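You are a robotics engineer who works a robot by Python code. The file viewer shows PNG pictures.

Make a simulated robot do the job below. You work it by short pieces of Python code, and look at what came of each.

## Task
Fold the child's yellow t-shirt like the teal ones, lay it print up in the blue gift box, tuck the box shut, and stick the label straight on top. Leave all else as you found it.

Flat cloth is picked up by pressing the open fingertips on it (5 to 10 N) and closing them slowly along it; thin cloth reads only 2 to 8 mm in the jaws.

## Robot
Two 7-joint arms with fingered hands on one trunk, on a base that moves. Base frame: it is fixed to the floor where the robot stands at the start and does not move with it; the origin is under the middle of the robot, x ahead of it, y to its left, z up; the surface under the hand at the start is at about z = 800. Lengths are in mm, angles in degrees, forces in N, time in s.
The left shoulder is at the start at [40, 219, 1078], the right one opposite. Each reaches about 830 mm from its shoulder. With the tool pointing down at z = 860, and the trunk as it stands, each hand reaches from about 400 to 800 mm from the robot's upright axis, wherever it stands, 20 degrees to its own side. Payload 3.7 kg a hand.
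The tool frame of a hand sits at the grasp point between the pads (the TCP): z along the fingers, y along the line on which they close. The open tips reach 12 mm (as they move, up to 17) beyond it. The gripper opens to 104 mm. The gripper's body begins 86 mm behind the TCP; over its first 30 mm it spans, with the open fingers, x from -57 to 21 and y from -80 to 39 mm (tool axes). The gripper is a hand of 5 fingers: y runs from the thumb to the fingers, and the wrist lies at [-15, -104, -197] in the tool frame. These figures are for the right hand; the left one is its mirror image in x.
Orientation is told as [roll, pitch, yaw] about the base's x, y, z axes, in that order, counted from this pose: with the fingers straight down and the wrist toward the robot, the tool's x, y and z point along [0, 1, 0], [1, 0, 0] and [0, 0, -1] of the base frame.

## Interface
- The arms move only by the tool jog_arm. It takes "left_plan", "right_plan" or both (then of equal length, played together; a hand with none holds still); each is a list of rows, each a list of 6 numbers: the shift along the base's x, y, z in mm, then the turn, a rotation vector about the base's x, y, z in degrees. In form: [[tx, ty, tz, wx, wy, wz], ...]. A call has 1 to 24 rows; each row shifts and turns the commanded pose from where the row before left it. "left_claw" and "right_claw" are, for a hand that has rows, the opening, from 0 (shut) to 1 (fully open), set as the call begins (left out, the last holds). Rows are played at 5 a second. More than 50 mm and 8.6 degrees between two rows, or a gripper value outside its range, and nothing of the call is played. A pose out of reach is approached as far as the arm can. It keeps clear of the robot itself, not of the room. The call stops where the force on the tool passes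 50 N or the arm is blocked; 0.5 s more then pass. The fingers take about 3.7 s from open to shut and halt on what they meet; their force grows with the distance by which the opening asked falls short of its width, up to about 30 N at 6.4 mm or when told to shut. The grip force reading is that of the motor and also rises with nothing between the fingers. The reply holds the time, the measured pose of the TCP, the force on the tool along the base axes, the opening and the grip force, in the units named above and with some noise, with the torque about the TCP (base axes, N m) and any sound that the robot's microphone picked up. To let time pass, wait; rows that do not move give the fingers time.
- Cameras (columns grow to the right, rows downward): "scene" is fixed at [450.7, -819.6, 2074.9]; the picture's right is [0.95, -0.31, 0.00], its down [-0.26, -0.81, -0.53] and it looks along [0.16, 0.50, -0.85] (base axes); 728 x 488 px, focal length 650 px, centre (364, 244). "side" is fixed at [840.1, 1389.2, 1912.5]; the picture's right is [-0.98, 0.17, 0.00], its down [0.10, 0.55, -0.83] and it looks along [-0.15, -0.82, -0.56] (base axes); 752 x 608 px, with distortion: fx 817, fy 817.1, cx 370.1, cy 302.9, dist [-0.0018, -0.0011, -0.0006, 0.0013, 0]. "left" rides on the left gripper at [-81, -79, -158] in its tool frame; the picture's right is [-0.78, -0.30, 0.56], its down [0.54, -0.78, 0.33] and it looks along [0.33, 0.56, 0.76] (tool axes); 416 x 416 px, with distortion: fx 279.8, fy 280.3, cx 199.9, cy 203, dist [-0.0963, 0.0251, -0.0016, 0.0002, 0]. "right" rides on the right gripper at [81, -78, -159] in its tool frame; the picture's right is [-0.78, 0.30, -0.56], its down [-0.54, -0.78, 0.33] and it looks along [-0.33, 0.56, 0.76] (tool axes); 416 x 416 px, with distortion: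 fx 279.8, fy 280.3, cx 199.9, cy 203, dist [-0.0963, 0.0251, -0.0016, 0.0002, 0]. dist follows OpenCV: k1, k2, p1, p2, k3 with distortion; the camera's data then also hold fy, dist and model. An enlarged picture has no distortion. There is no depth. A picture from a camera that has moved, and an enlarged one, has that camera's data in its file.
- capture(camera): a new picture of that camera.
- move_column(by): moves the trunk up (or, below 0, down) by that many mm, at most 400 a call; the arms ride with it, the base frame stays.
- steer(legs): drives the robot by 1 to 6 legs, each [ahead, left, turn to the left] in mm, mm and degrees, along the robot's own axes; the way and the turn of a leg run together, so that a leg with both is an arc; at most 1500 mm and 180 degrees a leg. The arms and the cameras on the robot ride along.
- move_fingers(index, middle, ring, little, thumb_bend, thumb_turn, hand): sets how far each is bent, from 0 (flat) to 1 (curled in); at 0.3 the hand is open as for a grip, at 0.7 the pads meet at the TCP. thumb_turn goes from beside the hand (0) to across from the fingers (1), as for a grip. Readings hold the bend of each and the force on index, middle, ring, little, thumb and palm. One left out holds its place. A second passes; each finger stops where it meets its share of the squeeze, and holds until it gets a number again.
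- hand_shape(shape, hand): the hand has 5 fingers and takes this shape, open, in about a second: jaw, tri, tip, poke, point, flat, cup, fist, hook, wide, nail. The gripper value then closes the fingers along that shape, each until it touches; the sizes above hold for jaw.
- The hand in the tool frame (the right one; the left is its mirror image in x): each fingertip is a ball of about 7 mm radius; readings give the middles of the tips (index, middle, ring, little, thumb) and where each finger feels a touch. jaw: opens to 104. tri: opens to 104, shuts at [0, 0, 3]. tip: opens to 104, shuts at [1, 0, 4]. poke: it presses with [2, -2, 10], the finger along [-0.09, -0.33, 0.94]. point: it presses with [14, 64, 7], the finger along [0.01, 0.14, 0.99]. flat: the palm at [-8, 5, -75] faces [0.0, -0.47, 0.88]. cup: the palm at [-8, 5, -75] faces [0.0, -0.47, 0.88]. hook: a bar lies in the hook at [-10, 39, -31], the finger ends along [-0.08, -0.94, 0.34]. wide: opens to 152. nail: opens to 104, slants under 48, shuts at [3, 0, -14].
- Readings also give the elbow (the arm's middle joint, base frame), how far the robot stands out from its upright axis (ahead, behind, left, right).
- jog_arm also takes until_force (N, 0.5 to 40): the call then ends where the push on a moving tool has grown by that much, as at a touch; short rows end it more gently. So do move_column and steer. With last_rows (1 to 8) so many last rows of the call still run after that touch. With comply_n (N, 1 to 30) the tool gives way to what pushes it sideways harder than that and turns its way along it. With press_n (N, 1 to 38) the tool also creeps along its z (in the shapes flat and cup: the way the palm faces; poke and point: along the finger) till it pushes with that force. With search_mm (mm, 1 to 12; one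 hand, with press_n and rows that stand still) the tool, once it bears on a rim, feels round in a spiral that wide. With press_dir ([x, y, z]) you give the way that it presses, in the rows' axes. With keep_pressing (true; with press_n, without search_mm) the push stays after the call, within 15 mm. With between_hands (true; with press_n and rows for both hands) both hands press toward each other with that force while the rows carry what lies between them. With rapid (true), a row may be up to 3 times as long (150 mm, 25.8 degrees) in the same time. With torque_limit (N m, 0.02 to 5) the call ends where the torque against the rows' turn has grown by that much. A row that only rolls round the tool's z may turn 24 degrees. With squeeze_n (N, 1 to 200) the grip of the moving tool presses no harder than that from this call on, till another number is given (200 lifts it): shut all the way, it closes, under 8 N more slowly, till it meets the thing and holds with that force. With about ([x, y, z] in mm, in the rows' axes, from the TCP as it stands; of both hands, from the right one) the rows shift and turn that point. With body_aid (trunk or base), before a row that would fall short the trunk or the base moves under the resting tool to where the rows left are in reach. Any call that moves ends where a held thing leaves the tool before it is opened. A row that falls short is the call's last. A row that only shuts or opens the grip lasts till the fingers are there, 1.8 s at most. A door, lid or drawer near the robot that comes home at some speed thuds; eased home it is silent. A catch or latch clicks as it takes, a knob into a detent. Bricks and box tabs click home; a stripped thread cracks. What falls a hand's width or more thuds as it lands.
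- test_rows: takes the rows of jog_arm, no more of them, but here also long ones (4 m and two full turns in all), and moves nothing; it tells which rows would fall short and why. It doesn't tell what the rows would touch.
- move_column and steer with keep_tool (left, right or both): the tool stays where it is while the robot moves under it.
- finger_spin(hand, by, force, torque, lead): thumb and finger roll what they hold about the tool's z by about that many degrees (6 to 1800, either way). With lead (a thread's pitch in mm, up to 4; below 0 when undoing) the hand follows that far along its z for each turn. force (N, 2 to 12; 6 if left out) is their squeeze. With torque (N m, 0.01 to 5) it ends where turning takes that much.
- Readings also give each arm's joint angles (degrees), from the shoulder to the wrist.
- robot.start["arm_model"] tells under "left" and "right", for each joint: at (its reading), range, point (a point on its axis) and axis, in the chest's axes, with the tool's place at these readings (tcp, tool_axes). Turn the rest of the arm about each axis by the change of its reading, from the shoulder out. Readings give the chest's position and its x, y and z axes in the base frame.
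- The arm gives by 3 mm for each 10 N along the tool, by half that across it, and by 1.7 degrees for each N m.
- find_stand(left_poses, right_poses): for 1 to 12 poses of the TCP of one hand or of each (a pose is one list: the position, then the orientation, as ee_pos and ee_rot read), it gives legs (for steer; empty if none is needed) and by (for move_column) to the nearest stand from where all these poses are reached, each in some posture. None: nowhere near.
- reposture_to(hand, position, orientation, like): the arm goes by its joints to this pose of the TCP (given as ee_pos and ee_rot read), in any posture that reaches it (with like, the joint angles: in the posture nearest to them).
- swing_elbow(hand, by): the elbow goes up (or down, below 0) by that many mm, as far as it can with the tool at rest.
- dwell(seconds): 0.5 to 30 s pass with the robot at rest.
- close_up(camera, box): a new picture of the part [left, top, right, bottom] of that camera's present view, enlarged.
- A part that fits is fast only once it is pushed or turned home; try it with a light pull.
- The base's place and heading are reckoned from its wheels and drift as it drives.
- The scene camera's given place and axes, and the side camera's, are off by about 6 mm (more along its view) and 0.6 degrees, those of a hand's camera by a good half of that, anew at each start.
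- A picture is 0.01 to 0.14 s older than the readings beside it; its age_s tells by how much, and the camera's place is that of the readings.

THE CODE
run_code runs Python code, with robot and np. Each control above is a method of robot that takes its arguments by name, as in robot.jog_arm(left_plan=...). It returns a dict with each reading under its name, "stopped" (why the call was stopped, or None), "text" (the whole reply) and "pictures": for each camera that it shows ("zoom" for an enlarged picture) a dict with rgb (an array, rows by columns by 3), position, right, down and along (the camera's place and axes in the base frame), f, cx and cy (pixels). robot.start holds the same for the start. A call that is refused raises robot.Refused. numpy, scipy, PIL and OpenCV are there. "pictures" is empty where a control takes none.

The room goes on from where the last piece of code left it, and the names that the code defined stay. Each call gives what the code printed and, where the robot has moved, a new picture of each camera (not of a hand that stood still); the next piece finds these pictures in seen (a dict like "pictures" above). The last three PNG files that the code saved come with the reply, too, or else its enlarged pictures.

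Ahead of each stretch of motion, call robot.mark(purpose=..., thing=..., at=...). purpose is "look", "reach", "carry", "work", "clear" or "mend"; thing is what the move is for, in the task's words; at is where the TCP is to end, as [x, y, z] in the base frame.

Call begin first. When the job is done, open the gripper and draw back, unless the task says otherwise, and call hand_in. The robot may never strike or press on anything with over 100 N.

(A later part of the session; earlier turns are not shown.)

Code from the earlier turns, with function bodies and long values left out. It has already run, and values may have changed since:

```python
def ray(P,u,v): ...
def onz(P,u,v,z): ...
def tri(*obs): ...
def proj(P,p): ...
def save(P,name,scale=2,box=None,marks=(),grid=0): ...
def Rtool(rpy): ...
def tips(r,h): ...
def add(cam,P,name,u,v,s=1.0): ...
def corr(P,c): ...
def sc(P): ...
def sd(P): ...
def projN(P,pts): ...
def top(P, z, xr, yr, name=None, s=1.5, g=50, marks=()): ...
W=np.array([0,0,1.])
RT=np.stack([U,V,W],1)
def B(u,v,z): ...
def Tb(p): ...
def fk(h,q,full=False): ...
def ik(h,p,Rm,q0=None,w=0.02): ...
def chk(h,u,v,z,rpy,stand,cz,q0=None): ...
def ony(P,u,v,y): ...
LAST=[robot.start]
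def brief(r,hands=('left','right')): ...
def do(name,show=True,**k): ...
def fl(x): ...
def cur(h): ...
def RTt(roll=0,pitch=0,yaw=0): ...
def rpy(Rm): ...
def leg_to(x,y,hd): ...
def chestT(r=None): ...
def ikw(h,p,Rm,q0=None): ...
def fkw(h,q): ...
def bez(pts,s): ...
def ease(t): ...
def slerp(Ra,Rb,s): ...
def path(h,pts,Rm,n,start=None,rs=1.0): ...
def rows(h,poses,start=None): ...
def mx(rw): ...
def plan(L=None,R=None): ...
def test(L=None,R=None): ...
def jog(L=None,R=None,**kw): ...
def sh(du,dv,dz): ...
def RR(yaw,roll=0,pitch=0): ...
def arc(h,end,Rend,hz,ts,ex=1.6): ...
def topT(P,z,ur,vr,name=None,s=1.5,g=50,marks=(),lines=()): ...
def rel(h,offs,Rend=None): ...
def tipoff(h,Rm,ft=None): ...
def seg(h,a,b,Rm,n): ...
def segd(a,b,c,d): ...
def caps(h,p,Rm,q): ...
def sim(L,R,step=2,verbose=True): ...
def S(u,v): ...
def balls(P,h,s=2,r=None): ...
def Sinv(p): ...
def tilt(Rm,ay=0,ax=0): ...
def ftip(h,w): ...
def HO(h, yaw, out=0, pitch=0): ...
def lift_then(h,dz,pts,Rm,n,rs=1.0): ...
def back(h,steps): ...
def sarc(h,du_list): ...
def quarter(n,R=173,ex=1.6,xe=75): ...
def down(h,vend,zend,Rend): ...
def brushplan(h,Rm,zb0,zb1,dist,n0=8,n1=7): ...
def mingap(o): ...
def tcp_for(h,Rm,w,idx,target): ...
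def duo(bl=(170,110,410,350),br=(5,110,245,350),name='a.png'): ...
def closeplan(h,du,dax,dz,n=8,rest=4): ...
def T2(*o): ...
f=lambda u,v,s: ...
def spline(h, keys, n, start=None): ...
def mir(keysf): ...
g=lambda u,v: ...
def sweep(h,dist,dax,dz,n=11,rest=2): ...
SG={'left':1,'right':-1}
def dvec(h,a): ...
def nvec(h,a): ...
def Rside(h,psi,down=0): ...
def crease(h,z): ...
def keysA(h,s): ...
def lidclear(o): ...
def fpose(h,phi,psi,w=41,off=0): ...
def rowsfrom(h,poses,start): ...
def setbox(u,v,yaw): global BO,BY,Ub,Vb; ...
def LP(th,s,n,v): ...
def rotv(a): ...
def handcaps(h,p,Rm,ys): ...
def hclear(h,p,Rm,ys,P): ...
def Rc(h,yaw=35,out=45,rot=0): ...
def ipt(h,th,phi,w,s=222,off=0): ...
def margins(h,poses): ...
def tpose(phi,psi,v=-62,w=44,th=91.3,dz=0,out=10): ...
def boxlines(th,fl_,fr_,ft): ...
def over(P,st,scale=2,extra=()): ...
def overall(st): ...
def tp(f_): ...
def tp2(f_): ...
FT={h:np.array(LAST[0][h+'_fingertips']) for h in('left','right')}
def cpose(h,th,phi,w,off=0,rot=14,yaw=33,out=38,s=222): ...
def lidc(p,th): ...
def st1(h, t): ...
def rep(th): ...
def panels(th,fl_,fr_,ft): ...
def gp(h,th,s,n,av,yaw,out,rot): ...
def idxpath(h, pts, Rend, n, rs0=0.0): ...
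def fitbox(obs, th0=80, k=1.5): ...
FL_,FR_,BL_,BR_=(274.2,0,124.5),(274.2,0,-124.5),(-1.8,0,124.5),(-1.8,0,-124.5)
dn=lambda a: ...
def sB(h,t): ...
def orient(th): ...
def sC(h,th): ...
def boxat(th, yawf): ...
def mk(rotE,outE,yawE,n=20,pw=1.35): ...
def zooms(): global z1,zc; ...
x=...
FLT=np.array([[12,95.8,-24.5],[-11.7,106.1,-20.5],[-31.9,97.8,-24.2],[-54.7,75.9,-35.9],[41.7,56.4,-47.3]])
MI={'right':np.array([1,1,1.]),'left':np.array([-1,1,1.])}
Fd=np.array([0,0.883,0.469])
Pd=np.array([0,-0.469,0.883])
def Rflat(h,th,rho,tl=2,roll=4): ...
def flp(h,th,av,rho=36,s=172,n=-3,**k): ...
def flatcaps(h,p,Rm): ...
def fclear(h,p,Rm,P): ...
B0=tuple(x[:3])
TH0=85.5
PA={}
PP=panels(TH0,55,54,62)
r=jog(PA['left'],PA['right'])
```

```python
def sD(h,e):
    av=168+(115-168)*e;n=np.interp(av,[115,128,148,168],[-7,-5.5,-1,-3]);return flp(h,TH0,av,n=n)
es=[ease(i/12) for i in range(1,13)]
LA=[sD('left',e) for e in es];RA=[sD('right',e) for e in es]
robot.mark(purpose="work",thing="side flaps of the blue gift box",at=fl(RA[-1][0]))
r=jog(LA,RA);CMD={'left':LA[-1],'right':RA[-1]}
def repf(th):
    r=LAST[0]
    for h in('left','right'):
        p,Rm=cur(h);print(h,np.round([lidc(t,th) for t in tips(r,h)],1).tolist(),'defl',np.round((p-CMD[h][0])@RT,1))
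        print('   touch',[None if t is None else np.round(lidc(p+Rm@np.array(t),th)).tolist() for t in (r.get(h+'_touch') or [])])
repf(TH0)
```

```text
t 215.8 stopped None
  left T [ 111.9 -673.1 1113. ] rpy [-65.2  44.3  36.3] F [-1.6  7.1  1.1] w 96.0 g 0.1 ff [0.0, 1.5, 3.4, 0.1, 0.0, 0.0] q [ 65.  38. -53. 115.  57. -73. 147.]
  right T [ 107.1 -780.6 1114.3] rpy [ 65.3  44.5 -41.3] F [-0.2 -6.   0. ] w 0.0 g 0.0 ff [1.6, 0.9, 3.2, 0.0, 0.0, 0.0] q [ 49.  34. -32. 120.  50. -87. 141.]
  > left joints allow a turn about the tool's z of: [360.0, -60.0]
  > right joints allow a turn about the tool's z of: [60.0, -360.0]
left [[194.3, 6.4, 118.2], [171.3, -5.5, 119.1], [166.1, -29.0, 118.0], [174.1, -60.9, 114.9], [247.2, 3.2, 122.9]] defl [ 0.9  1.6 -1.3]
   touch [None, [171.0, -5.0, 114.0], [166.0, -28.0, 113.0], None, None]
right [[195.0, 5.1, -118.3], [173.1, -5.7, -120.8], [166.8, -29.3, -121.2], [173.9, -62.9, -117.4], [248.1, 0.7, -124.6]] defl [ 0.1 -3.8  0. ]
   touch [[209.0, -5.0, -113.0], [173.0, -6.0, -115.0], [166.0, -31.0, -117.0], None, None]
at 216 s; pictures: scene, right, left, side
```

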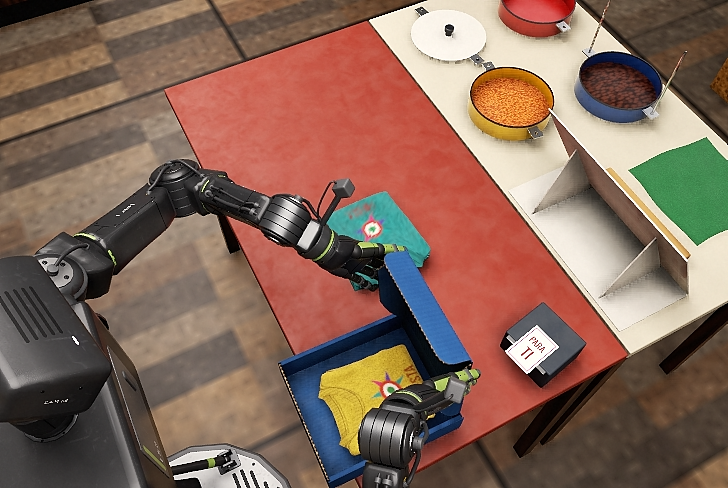

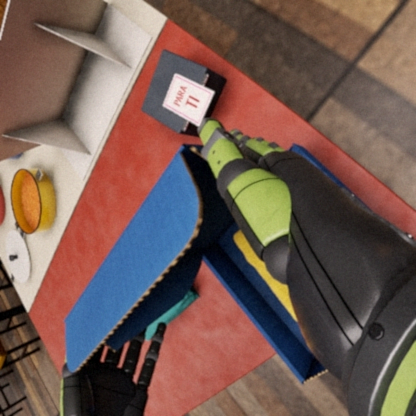

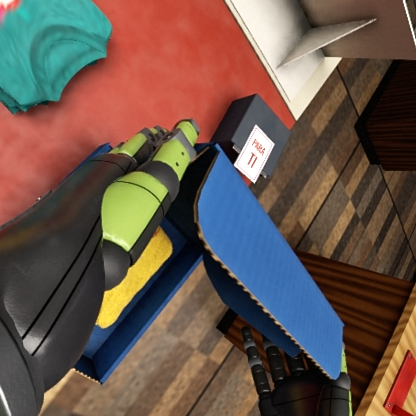

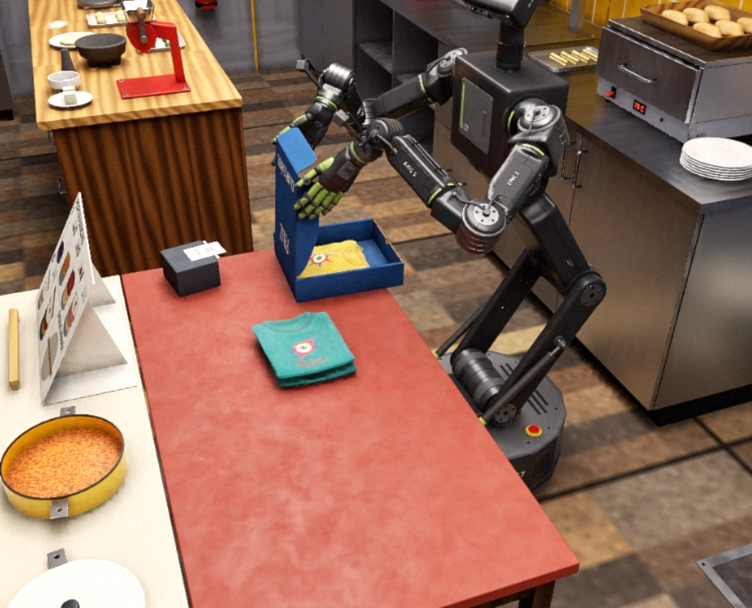

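```python
z1=robot.close_up(camera='side',box=[215,90,425,320])['pictures']['zoom']
zc=robot.close_up(camera='scene',box=[270,190,560,488])['pictures']['zoom']
overall((TH0,90,90,62))
```

```text
at 216 s; pictures: c.png, a.png, b.png
```

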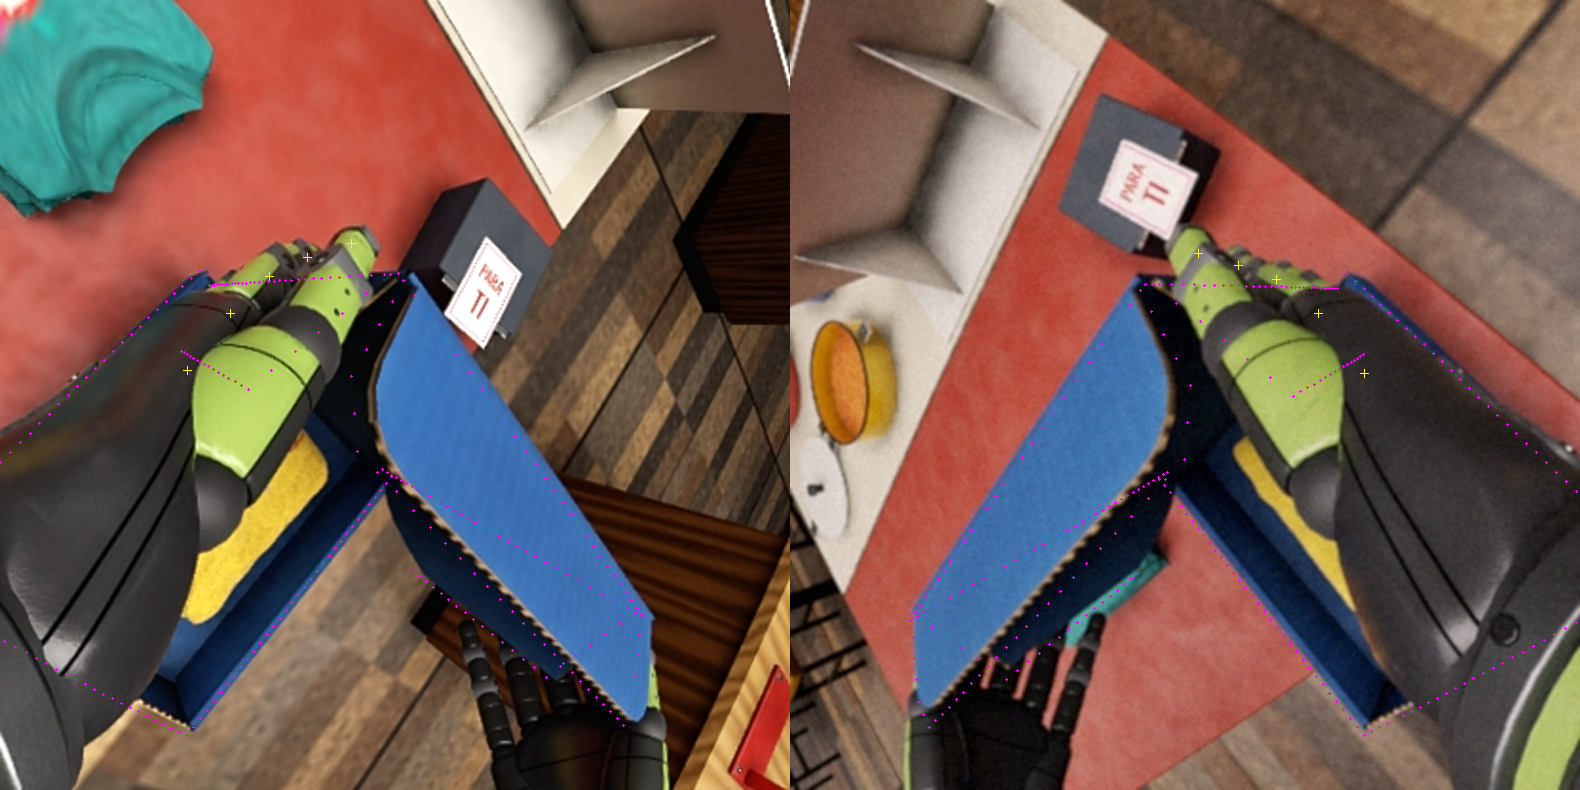

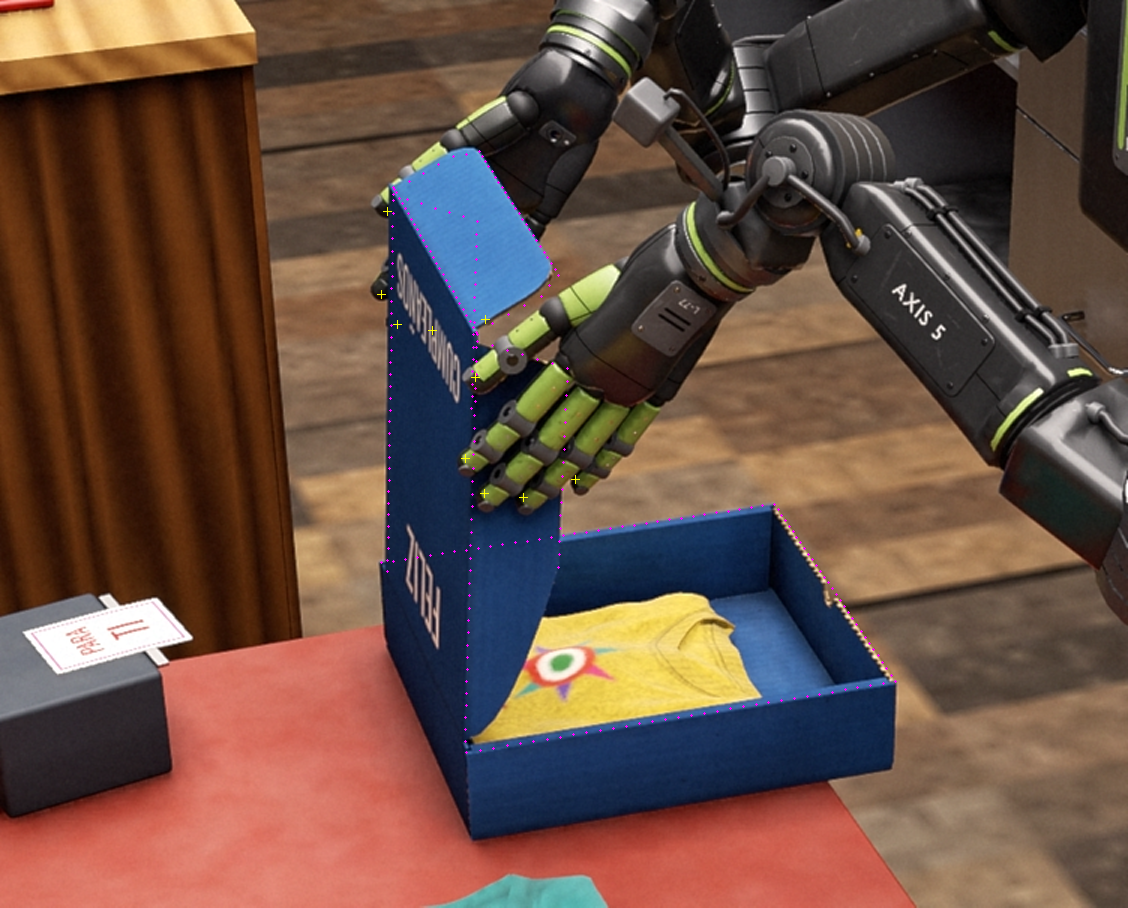

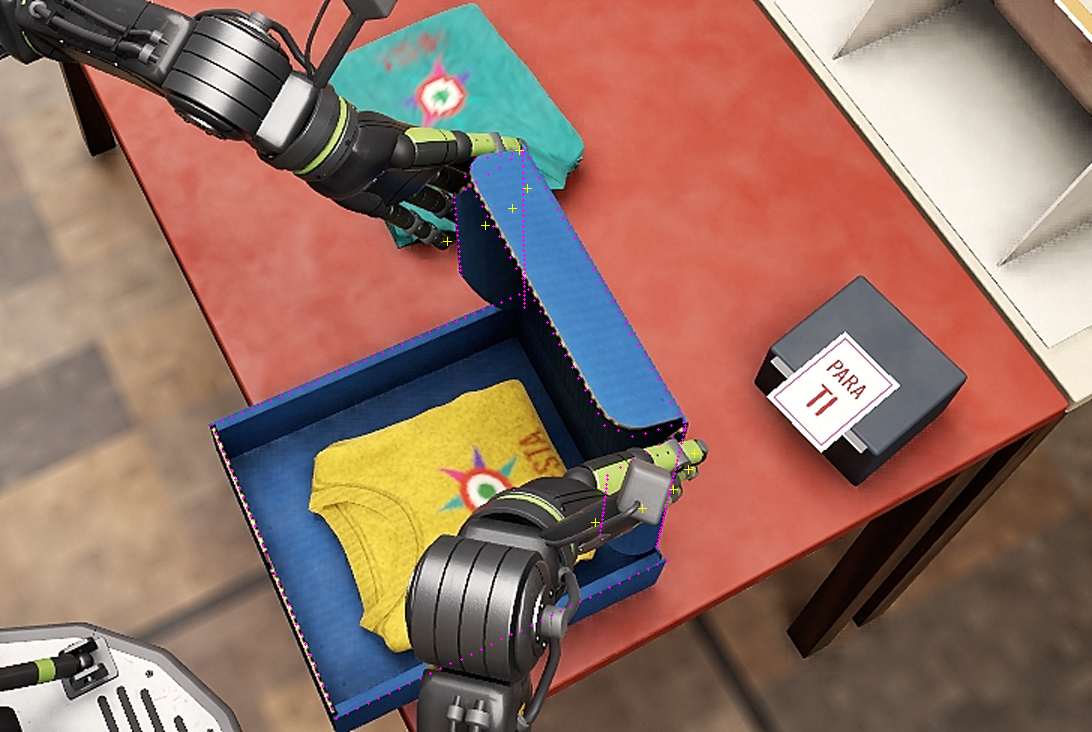

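```python
B1=(243,-709,0.0)
def sE(h,e):
    a=min(1,e/0.2);b=ease(np.clip((e-0.2)/0.8,0,1))
    setbox(*(np.array(B0)+(np.array(B1)-np.array(B0))*b));p,Rm=flp(h,TH0,115-5*a,n=-7,roll=4+2*a)
    return (p+W*2.0*min(1,e/0.25),Rm)
es=[i/15 for i in range(1,16)]
LA=[sE('left',e) for e in es];RA=[sE('right',e) for e in es]
k=dict(left_plan=rows('left',LA,start=CMD['left']),right_plan=rows('right',RA,start=CMD['right']))
print({a:mx(b) for a,b in k.items()})
robot.mark(purpose="mend",thing="blue gift box",at=fl(RA[-1][0]))
r=do('jog_arm',**k);CMD={'left':LA[-1],'right':RA[-1]};repf(TH0)
```

```text
{'left_plan': (np.float64(7.7), np.float64(0.7)), 'right_plan': (np.float64(8.1), np.float64(0.7))}
t 219.3 stopped None
  left T [ 182.1 -657.4 1116. ] rpy [-66.  45.  40.] F [-1.8  9.6  0.4] w 0.0 g 0.1 ff [0.4, 4.6, 2.6, 0.1, 0.1, 0.1] q [ 68.  34. -54. 100.  57. -69. 142.]
  right T [ 182.1 -760.8 1116.7] rpy [ 65.8  45.3 -40.5] F [-0.5 -8.1 -0.9] w 0.0 g 0.1 ff [0.3, 5.2, 2.4, 0.1, 0.1, 0.0] q [ 56.  27. -35. 101.  50. -81. 133.]
  > left joints allow a turn about the tool's z of: [360.0, -80.0]
  > right joints allow a turn about the tool's z of: [80.0, -360.0]
left [[196.1, 6.7, 119.2], [173.7, -4.2, 117.6], [169.2, -28.7, 113.6], [176.1, -60.8, 112.1], [248.9, 3.2, 123.4]] defl [ 1.4  4.9 -1.7]
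   touch [[196.0, 4.0, 114.0], [174.0, -4.0, 112.0], [168.0, -27.0, 108.0], None, None]
right [[196.5, 6.3, -117.6], [173.9, -5.9, -118.0], [170.0, -29.3, -113.2], [175.5, -62.3, -112.9], [249.2, 1.5, -122.9]] defl [ 1.4 -5.2 -1. ]
   touch [[196.0, 3.0, -112.0], [173.0, -4.0, -111.0], [170.0, -28.0, -109.0], None, None]
at 219 s; pictures: scene, right, left, side
```

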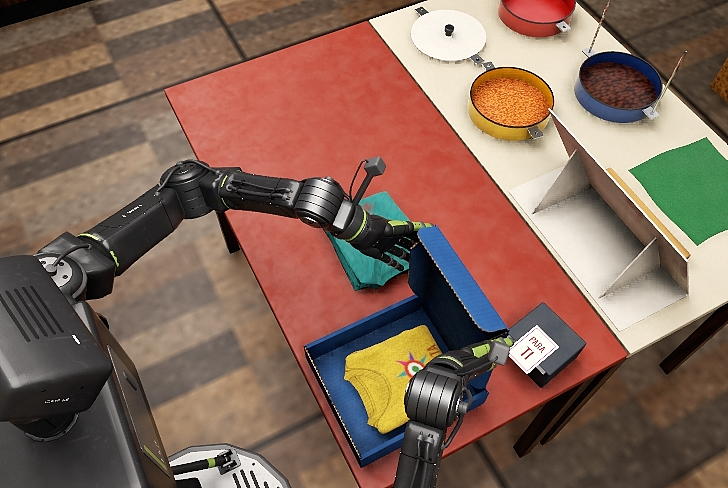

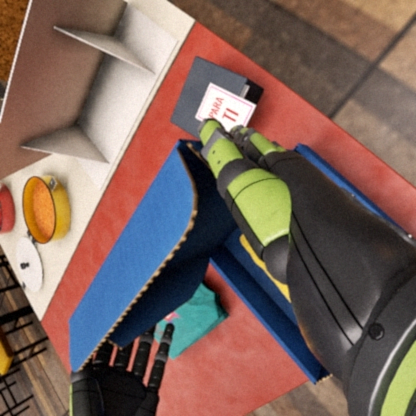

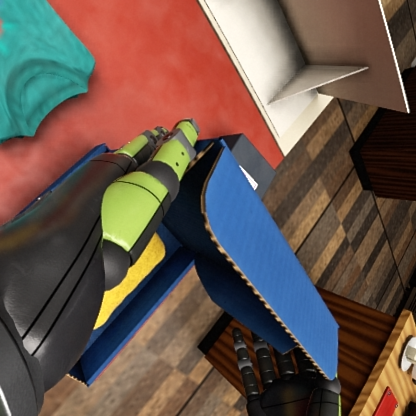

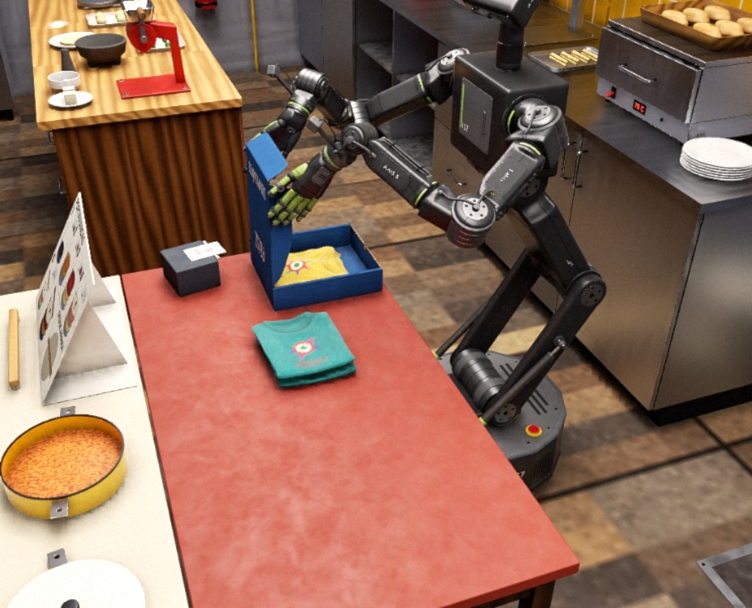

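```python
z1=robot.close_up(camera='side',box=[195,90,405,320])['pictures']['zoom']
zc=robot.close_up(camera='scene',box=[280,180,570,478])['pictures']['zoom']
overall((TH0,90,90,62))
```

```text
at 219 s; pictures: c.png, a.png, b.png
```

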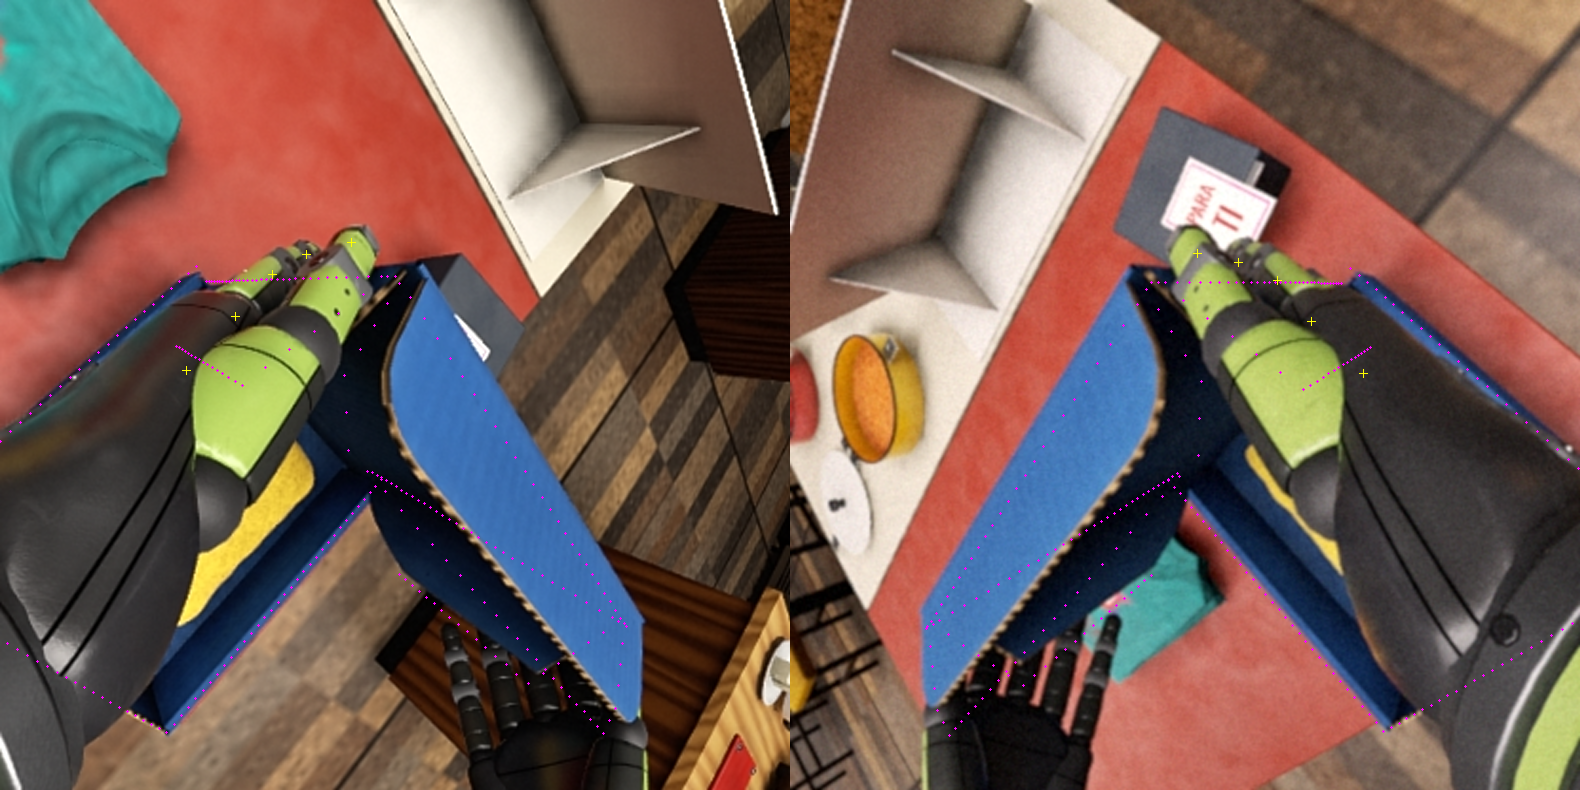

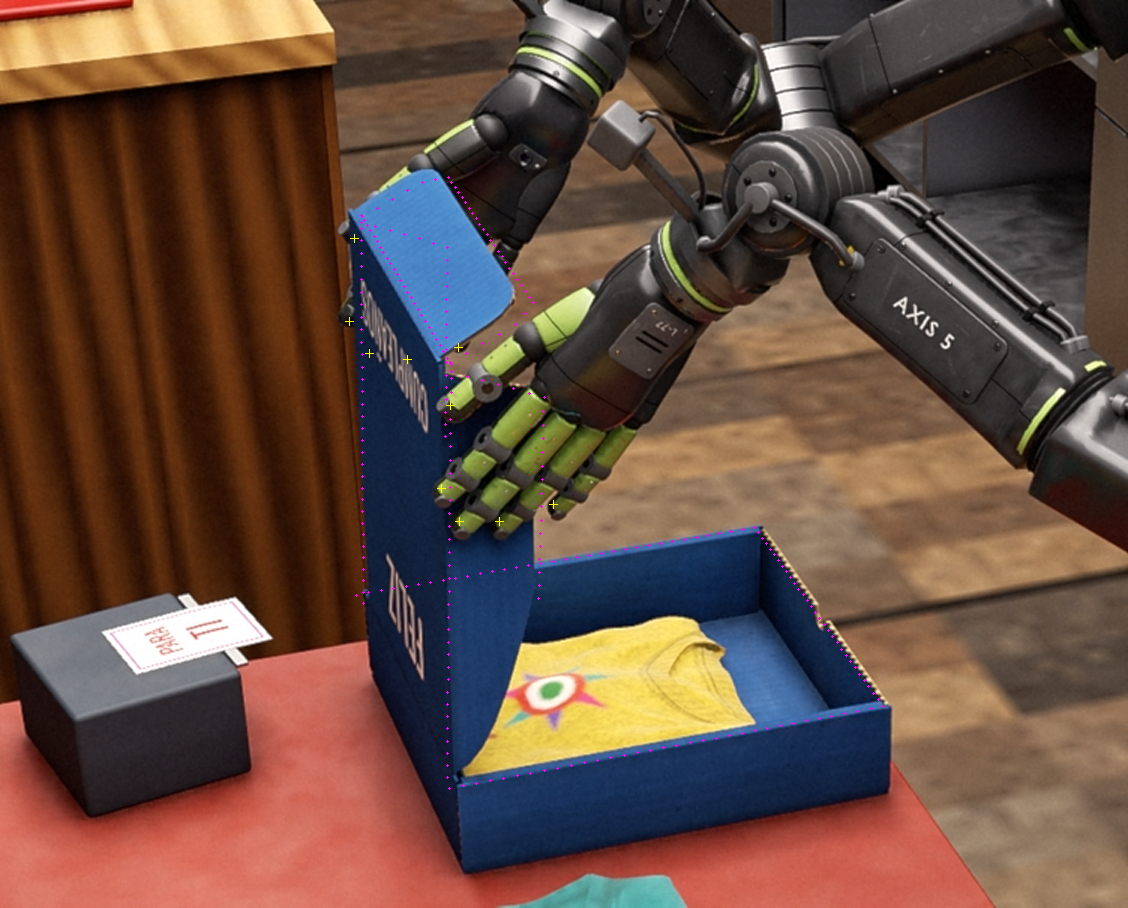

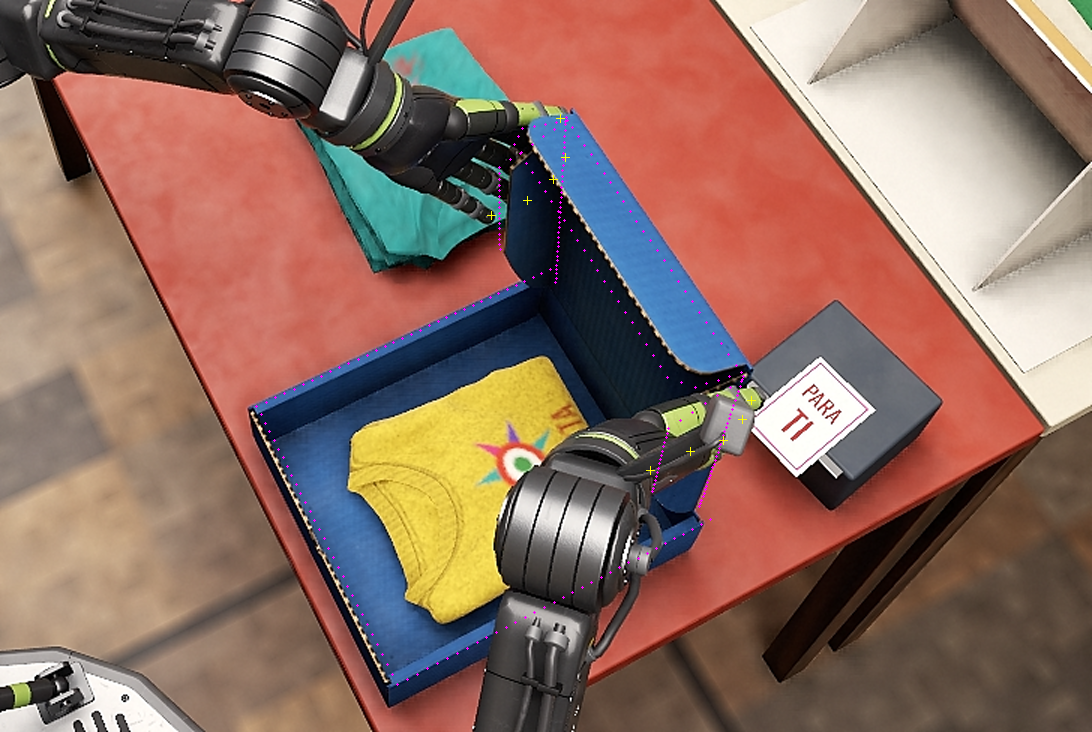

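```python
A,C=sd(z1),sc(zc)
x=fitbox([(A,890,706,'b',FL_),(A,760,526,'b',FR_),(A,465,872,'b',dn(BL_)),(A,888,793,'b',dn(FL_)),(C,249,409,'b',FL_),(C,389,686,'b',FR_),(A,440,357,'l',(268.5,0,111.7)),(A,350,208,'l',(268.5,0,-111.7)),(C,572,111,'l',(268.5,0,111.7))],85)
TH1=x[3];setbox(x[0],-709,0.0)
ref={h:lidc(CMD[h][0]+CMD[h][1]@FT[h][0],TH1) for h in CMD};print(ref)
s0,n0=(ref['left'][:2]+ref['right'][:2])/2;rho0=36-(TH1-TH0)
def sF(h,th):
    a=np.clip((TH1-th)/6,0,1);b=np.clip((TH1-th-25)/(TH1-25-25),0,1)
    return flp(h,th,110-2*a,rho=rho0+(24-rho0)*b,s=s0-1.0*a,n=n0,roll=6-1.5*a)
ths=[TH1+(55-TH1)*ease(i/14) for i in range(1,15)]
LA=[sF('left',t) for t in ths];RA=[sF('right',t) for t in ths]
al=ths+[50,45,40,35,30,25,22];o=sim([sF('left',t) for t in al],[sF('right',t) for t in al],step=3)
k=dict(left_plan=rows('left',LA,start=CMD['left']),right_plan=rows('right',RA,start=CMD['right']))
print({a:mx(b) for a,b in k.items()},np.round(k['left_plan'][0],1))
```

```text
[ 237.4 -710.1   -0.2   87.9] [-0.1 -0.9  1.7 -0.5 -0.9  1.3  0.6 -1.3  1.1 -0.4  0.7  1.3 -0.3  4.5  1.3  4.   1.2  2.5  0. ]
{'left': array([173.4,  -8.6, 110. ]), 'right': array([ 173.4,   -8.6, -110. ])}
2  l [ 164. -664. 1114.] e0 m33 r [ 164. -754. 1114.] e0 m34 gap 31 ('thumb', 'thumb')
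5  l [ 129. -665. 1100.] e0 m28 r [ 129. -753. 1100.] e0 m27 gap 31 ('thumb', 'thumb')
8  l [  93. -665. 1080.] e0 m18 r [  93. -753. 1080.] e0 m17 gap 31 ('thumb', 'thumb')
11  l [  68. -665. 1061.] e0 m14 r [  68. -753. 1061.] e0 m13 gap 31 ('thumb', 'thumb')
14  l [  44. -665. 1039.] e0 m12 r [  44. -753. 1039.] e0 m11 gap 31 ('thumb', 'thumb')
17  l [   8. -665.  988.] e0 m16 r [   8. -753.  988.] e0 m16 gap 31 ('thumb', 'thumb')
20  l [ -12. -665.  938.] e0 m29 r [ -12. -753.  938.] e0 m28 gap 31 ('thumb', 'thumb')
{'left_plan': (np.float64(13.9), np.float64(3.7)), 'right_plan': (np.float64(13.9), np.float64(3.7))} [ 1.4 -0.2  1.8 -0.4  3.6 -0.2]
at 219 s; pictures: none, as the robot has not moved
```

```python
rho0=36+(TH1-TH0)
LA=[sF('left',t) for t in ths];RA=[sF('right',t) for t in ths]
k=dict(left_plan=rows('left',LA,start=CMD['left']),right_plan=rows('right',RA,start=CMD['right']))
print({a:mx(b) for a,b in k.items()},np.round(k['left_plan'][0],1),min(m for e,m in margins('right',[sF('right',t) for t in al])[0]))
robot.mark(purpose="work",thing="lid of the blue gift box",at=fl(sF('right',24)[0]))
r=do('jog_arm',**k);CMD={'left':LA[-1],'right':RA[-1]};repf(55)
```

```text
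{'left_plan': (np.float64(13.8), np.float64(3.1)), 'right_plan': (np.float64(13.8), np.float64(3.1))} [-5.  -1.3 -1.6  0.4 -1.1 -0.2] 12
t 222.8 stopped None
  left T [  57.7 -658.7 1048.6] rpy [-84.4  18.6  29.5] F [-1.3 12.4  3.7] w 96.0 g 0.1 ff [1.7, 7.5, 1.6, 0.1, 0.0, 0.1] q [ 28.  41. -49. 131.   1. -53. 151.]
  right T [  56.5 -759.  1049.2] rpy [ 84.3  19.  -29.5] F [ -2.2 -10.4   2. ] w 0.0 g 0.1 ff [0.0, 8.4, 1.6, 0.1, 0.2, 0.1] q [ 18.  36. -36. 133.   6. -53. 138.]
  > left joints allow a turn about the tool's z of: [350.0, -100.0]
  > right joints allow a turn about the tool's z of: [100.0, -350.0]
left [[197.7, 5.2, 118.1], [174.7, -5.5, 116.4], [168.9, -29.1, 114.9], [176.8, -61.5, 113.4], [249.8, 2.7, 121.3]] defl [1.8 6.1 0.3]
   touch [[196.0, 3.0, 113.0], [175.0, -5.0, 113.0], [169.0, -28.0, 109.0], None, None]
right [[197.0, 5.1, -119.6], [175.0, -7.0, -117.5], [170.9, -30.4, -113.9], [176.6, -63.5, -113.7], [250.3, 0.7, -120.2]] defl [ 0.6 -5.8  0.9]
   touch [None, [176.0, -6.0, -112.0], [171.0, -29.0, -109.0], None, None]
at 223 s; pictures: scene, right, left, side
```

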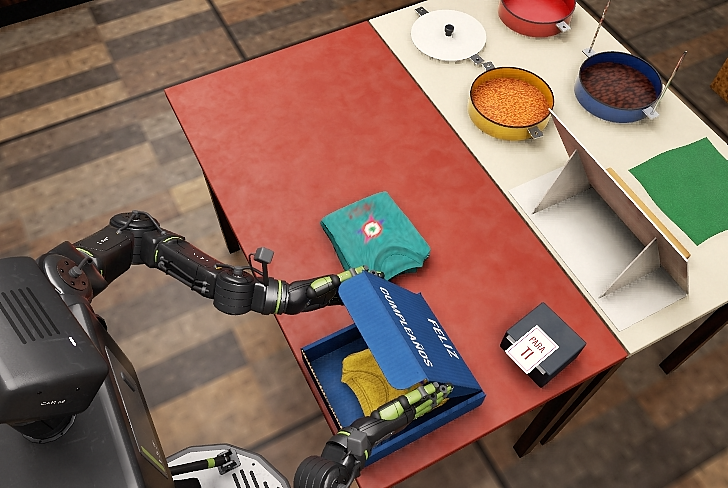

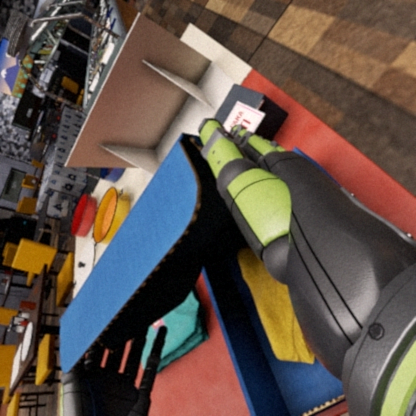

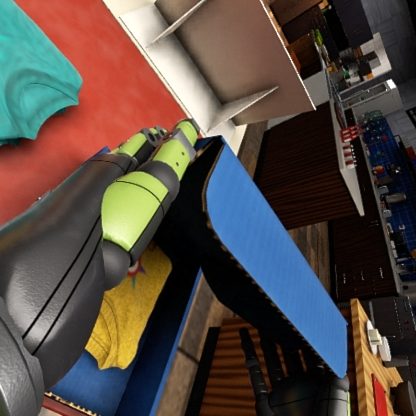

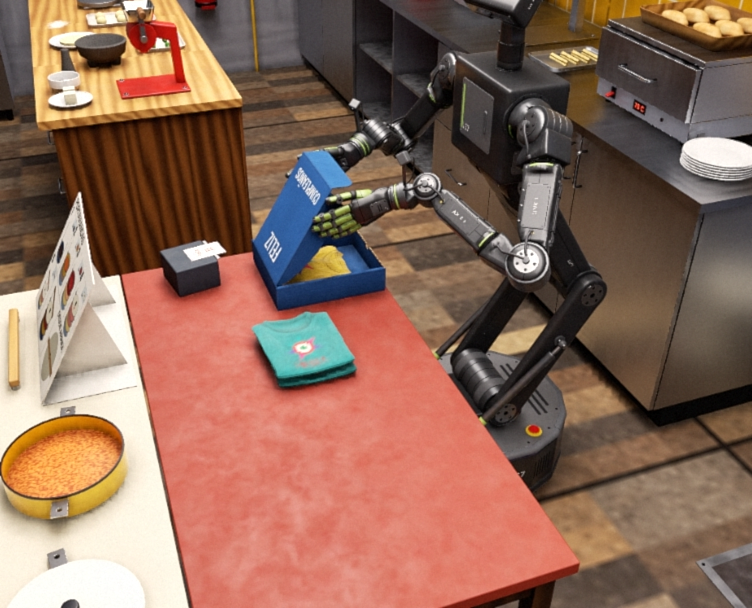

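```python
z1=robot.close_up(camera='side',box=[215,130,425,320])['pictures']['zoom']
zc=robot.close_up(camera='scene',box=[270,250,560,488])['pictures']['zoom']
overall((55,93,93,62))
```

```text
at 223 s; pictures: c.png, a.png, b.png
```

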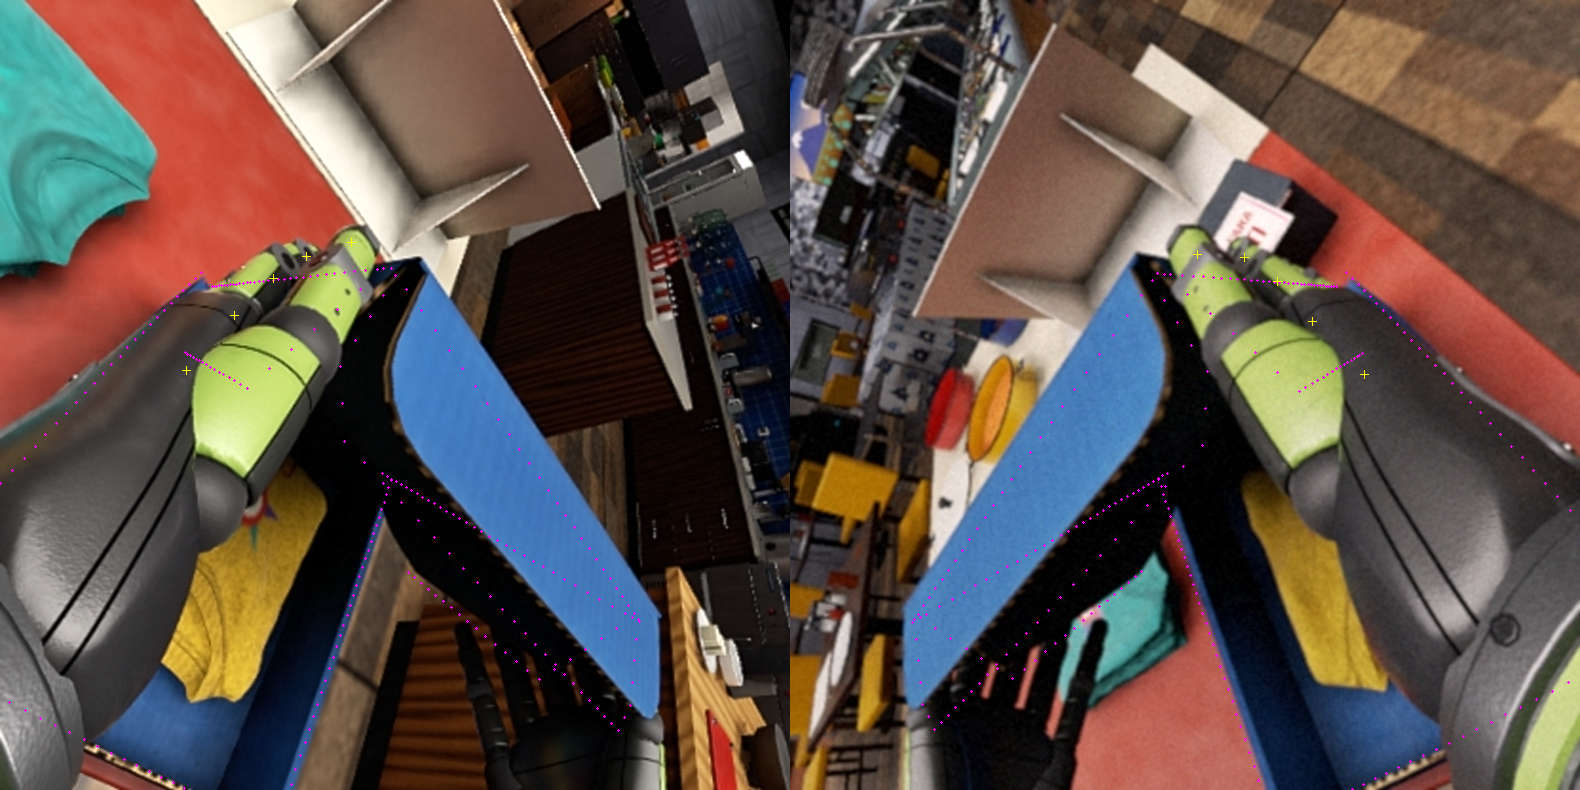

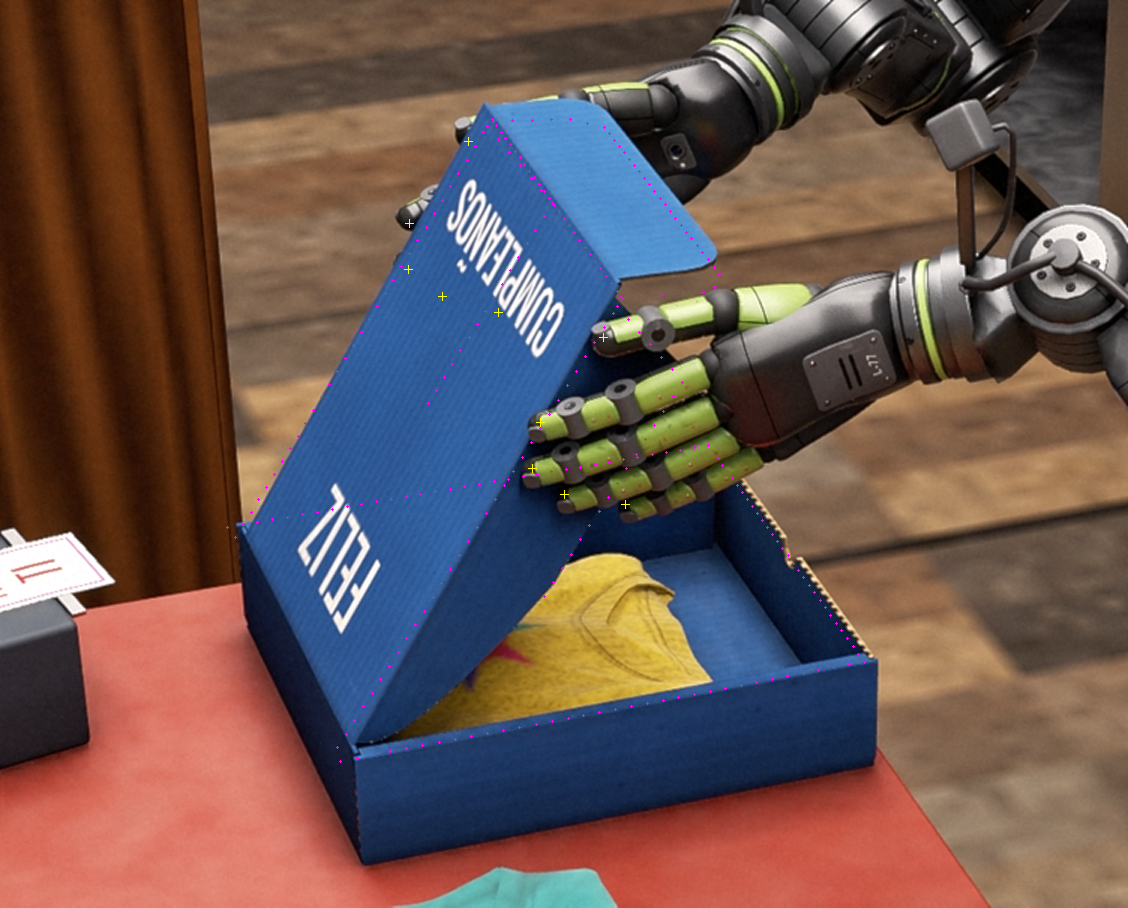

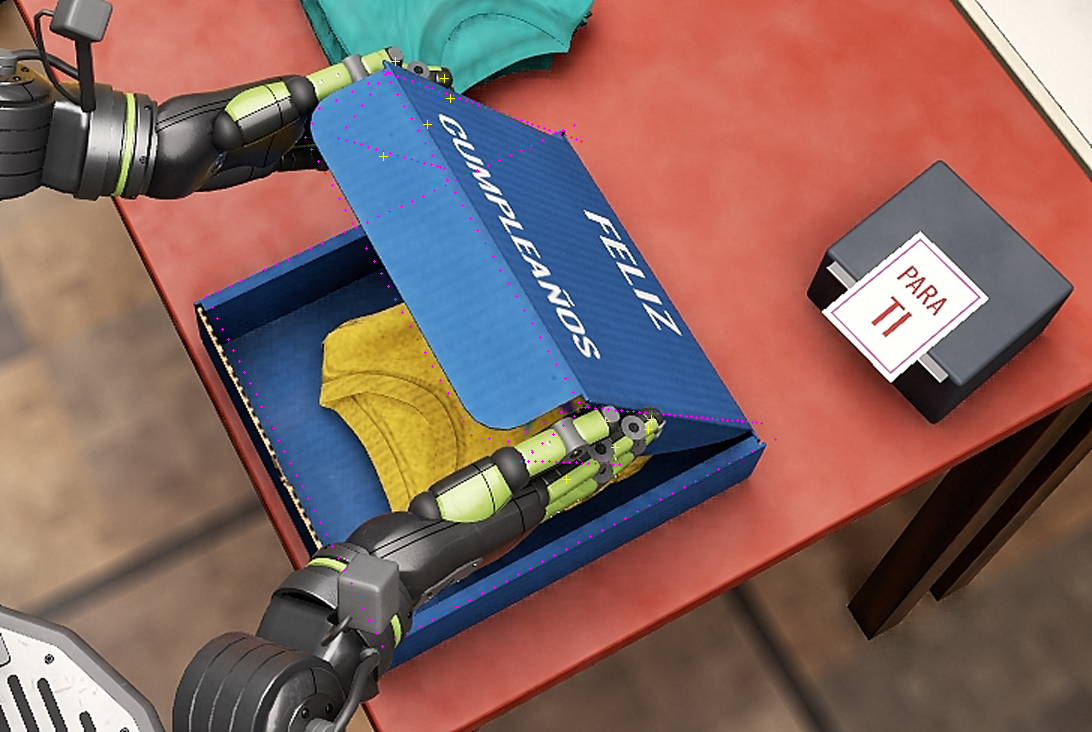

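```python
bu=Tb(BO)[0]
def sG(h,th):
    b=np.clip((TH1-th-25)/(TH1-25-25),0,1);setbox(bu+2*np.clip((50-th)/20,0,1),-709,0)
    return flp(h,th,108,rho=rho0+(22-rho0)*b,s=s0-1.0,n=n0,roll=4.5-1.0*np.clip((45-th)/20,0,1))
for th in (30,26,24,22):
    p,Rm=sG('right',th);print(th,{k:[round(float(min(a[2],b[2])-r_-867))] for k,(a,b,r_) in flatcaps('right',p,Rm).items()},np.round(Tb(p+Rm@np.array([-15,-104,-197.]))))
ths=[55+(25-55)*ease(i/13) for i in range(1,14)]
LA=[sG('left',t) for t in ths];RA=[sG('right',t) for t in ths]
k=dict(left_plan=rows('left',LA,start=CMD['left']),right_plan=rows('right',RA,start=CMD['right']))
print({a:mx(b) for a,b in k.items()},np.round(k['left_plan'][0],1))
lo=min(min(a[2],b[2])-r_-867 for a,b,r_ in flatcaps('right',*RA[-1]).values())
if lo>3:
    r=do('jog_arm',**k);CMD={'left':LA[-1],'right':RA[-1]};repf(25)
```

```text
30 {'f0': [95], 'f1': [71], 'f2': [52], 'f3': [32], 't': [113], 'pa': [84], 'pb': [49]} [-180. -883.  966.]
26 {'f0': [84], 'f1': [60], 'f2': [40], 'f3': [19], 't': [97], 'pa': [68], 'pb': [34]} [-185. -883.  945.]
24 {'f0': [78], 'f1': [54], 'f2': [34], 'f3': [13], 't': [88], 'pa': [58], 'pb': [26]} [-188. -883.  932.]
22 {'f0': [70], 'f1': [49], 'f2': [29], 'f3': [6], 't': [78], 'pa': [46], 'pb': [16]} [-190. -883.  917.]
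{'left_plan': (np.float64(11.8), np.float64(1.7)), 'right_plan': (np.float64(11.8), np.float64(1.7))} [-2.8 -0.5 -2.4  0.  -0.2  0. ]
t 225.8 stopped None
  left T [  -5.5 -659.1  953.3] rpy [-91.6   3.7  27.8] F [-1.6 14.3  3.7] w 0.0 g 0.1 ff [2.4, 8.5, 1.4, 0.1, 0.1, 0.0] q [-13.  24. -29. 121. -37. -14. 144.]
  right T [  -6.4 -759.4  954.1] rpy [ 91.9   3.8 -27.8] F [ -2.2 -12.8   1. ] w 0.0 g 0.1 ff [0.0, 8.2, 1.1, 0.0, 4.1, 0.1] q [-16.  23. -25. 122. -31. -11. 138.]
  > left joints allow a turn about the tool's z of: [360.0, -190.0]
  > right joints allow a turn about the tool's z of: [190.0, -360.0]
left [[193.8, 11.3, 115.8], [174.9, -5.7, 116.1], [175.1, -30.7, 115.0], [190.1, -59.8, 113.9], [246.1, 19.9, 120.2]] defl [0.3 5.9 0.9]
   touch [[208.0, 4.0, 112.0], [175.0, -6.0, 112.0], [176.0, -29.0, 109.0], None, None]
right [[194.3, 10.7, -119.8], [175.4, -6.1, -115.8], [176.0, -29.1, -115.4], [190.0, -60.8, -114.8], [248.0, 18.9, -120.8]] defl [-0.6 -6.4  1.7]
   touch [None, [175.0, -6.0, -111.0], [176.0, -30.0, -109.0], None, [267.0, 1.0, -116.0]]
at 226 s; pictures: scene, right, left, side
```

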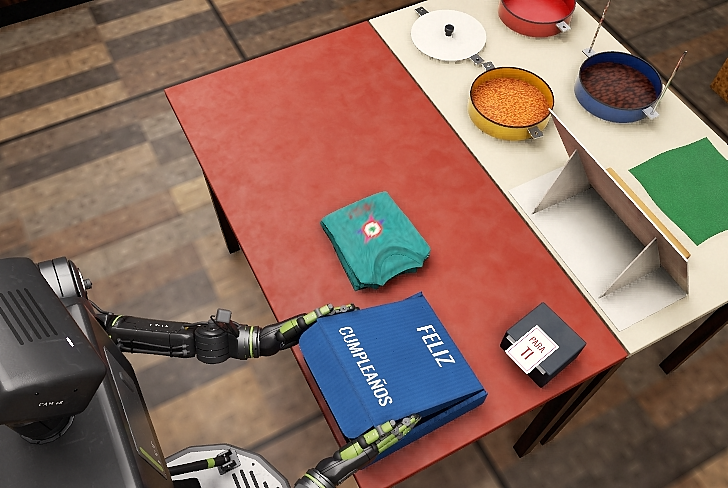

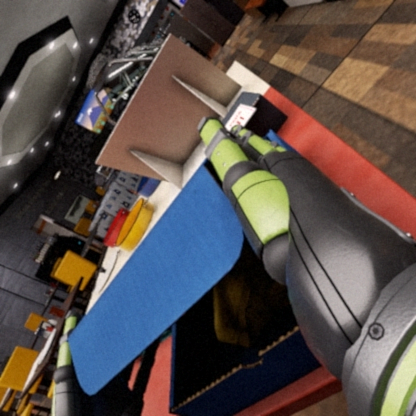

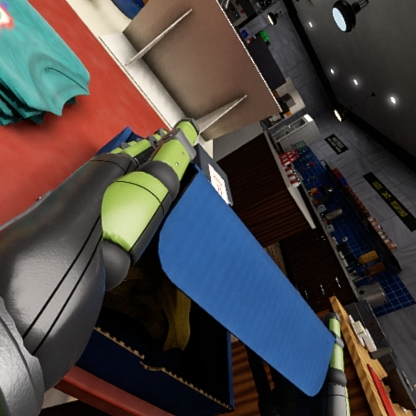

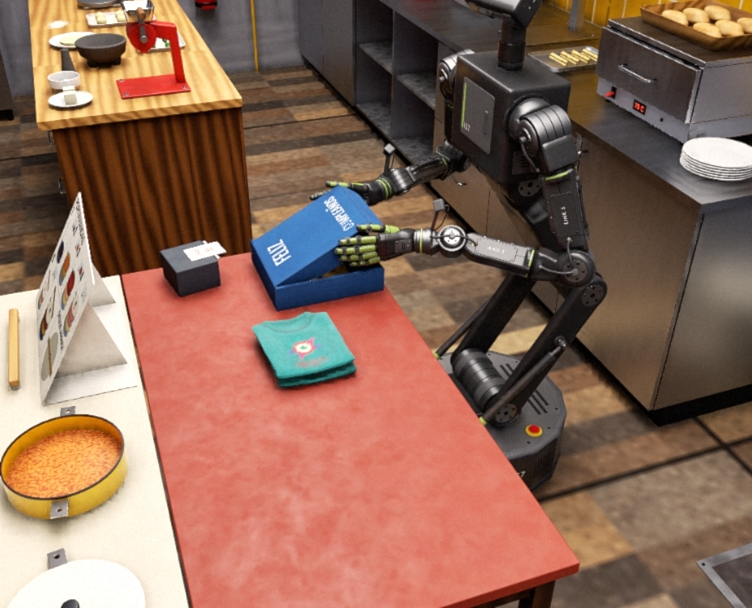

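```python
z1=robot.close_up(camera='side',box=[235,170,425,320])['pictures']['zoom']
zc=robot.close_up(camera='scene',box=[270,280,540,488])['pictures']['zoom']
overall((25,93,93,62))
```

```text
at 226 s; pictures: c.png, a.png, b.png
```

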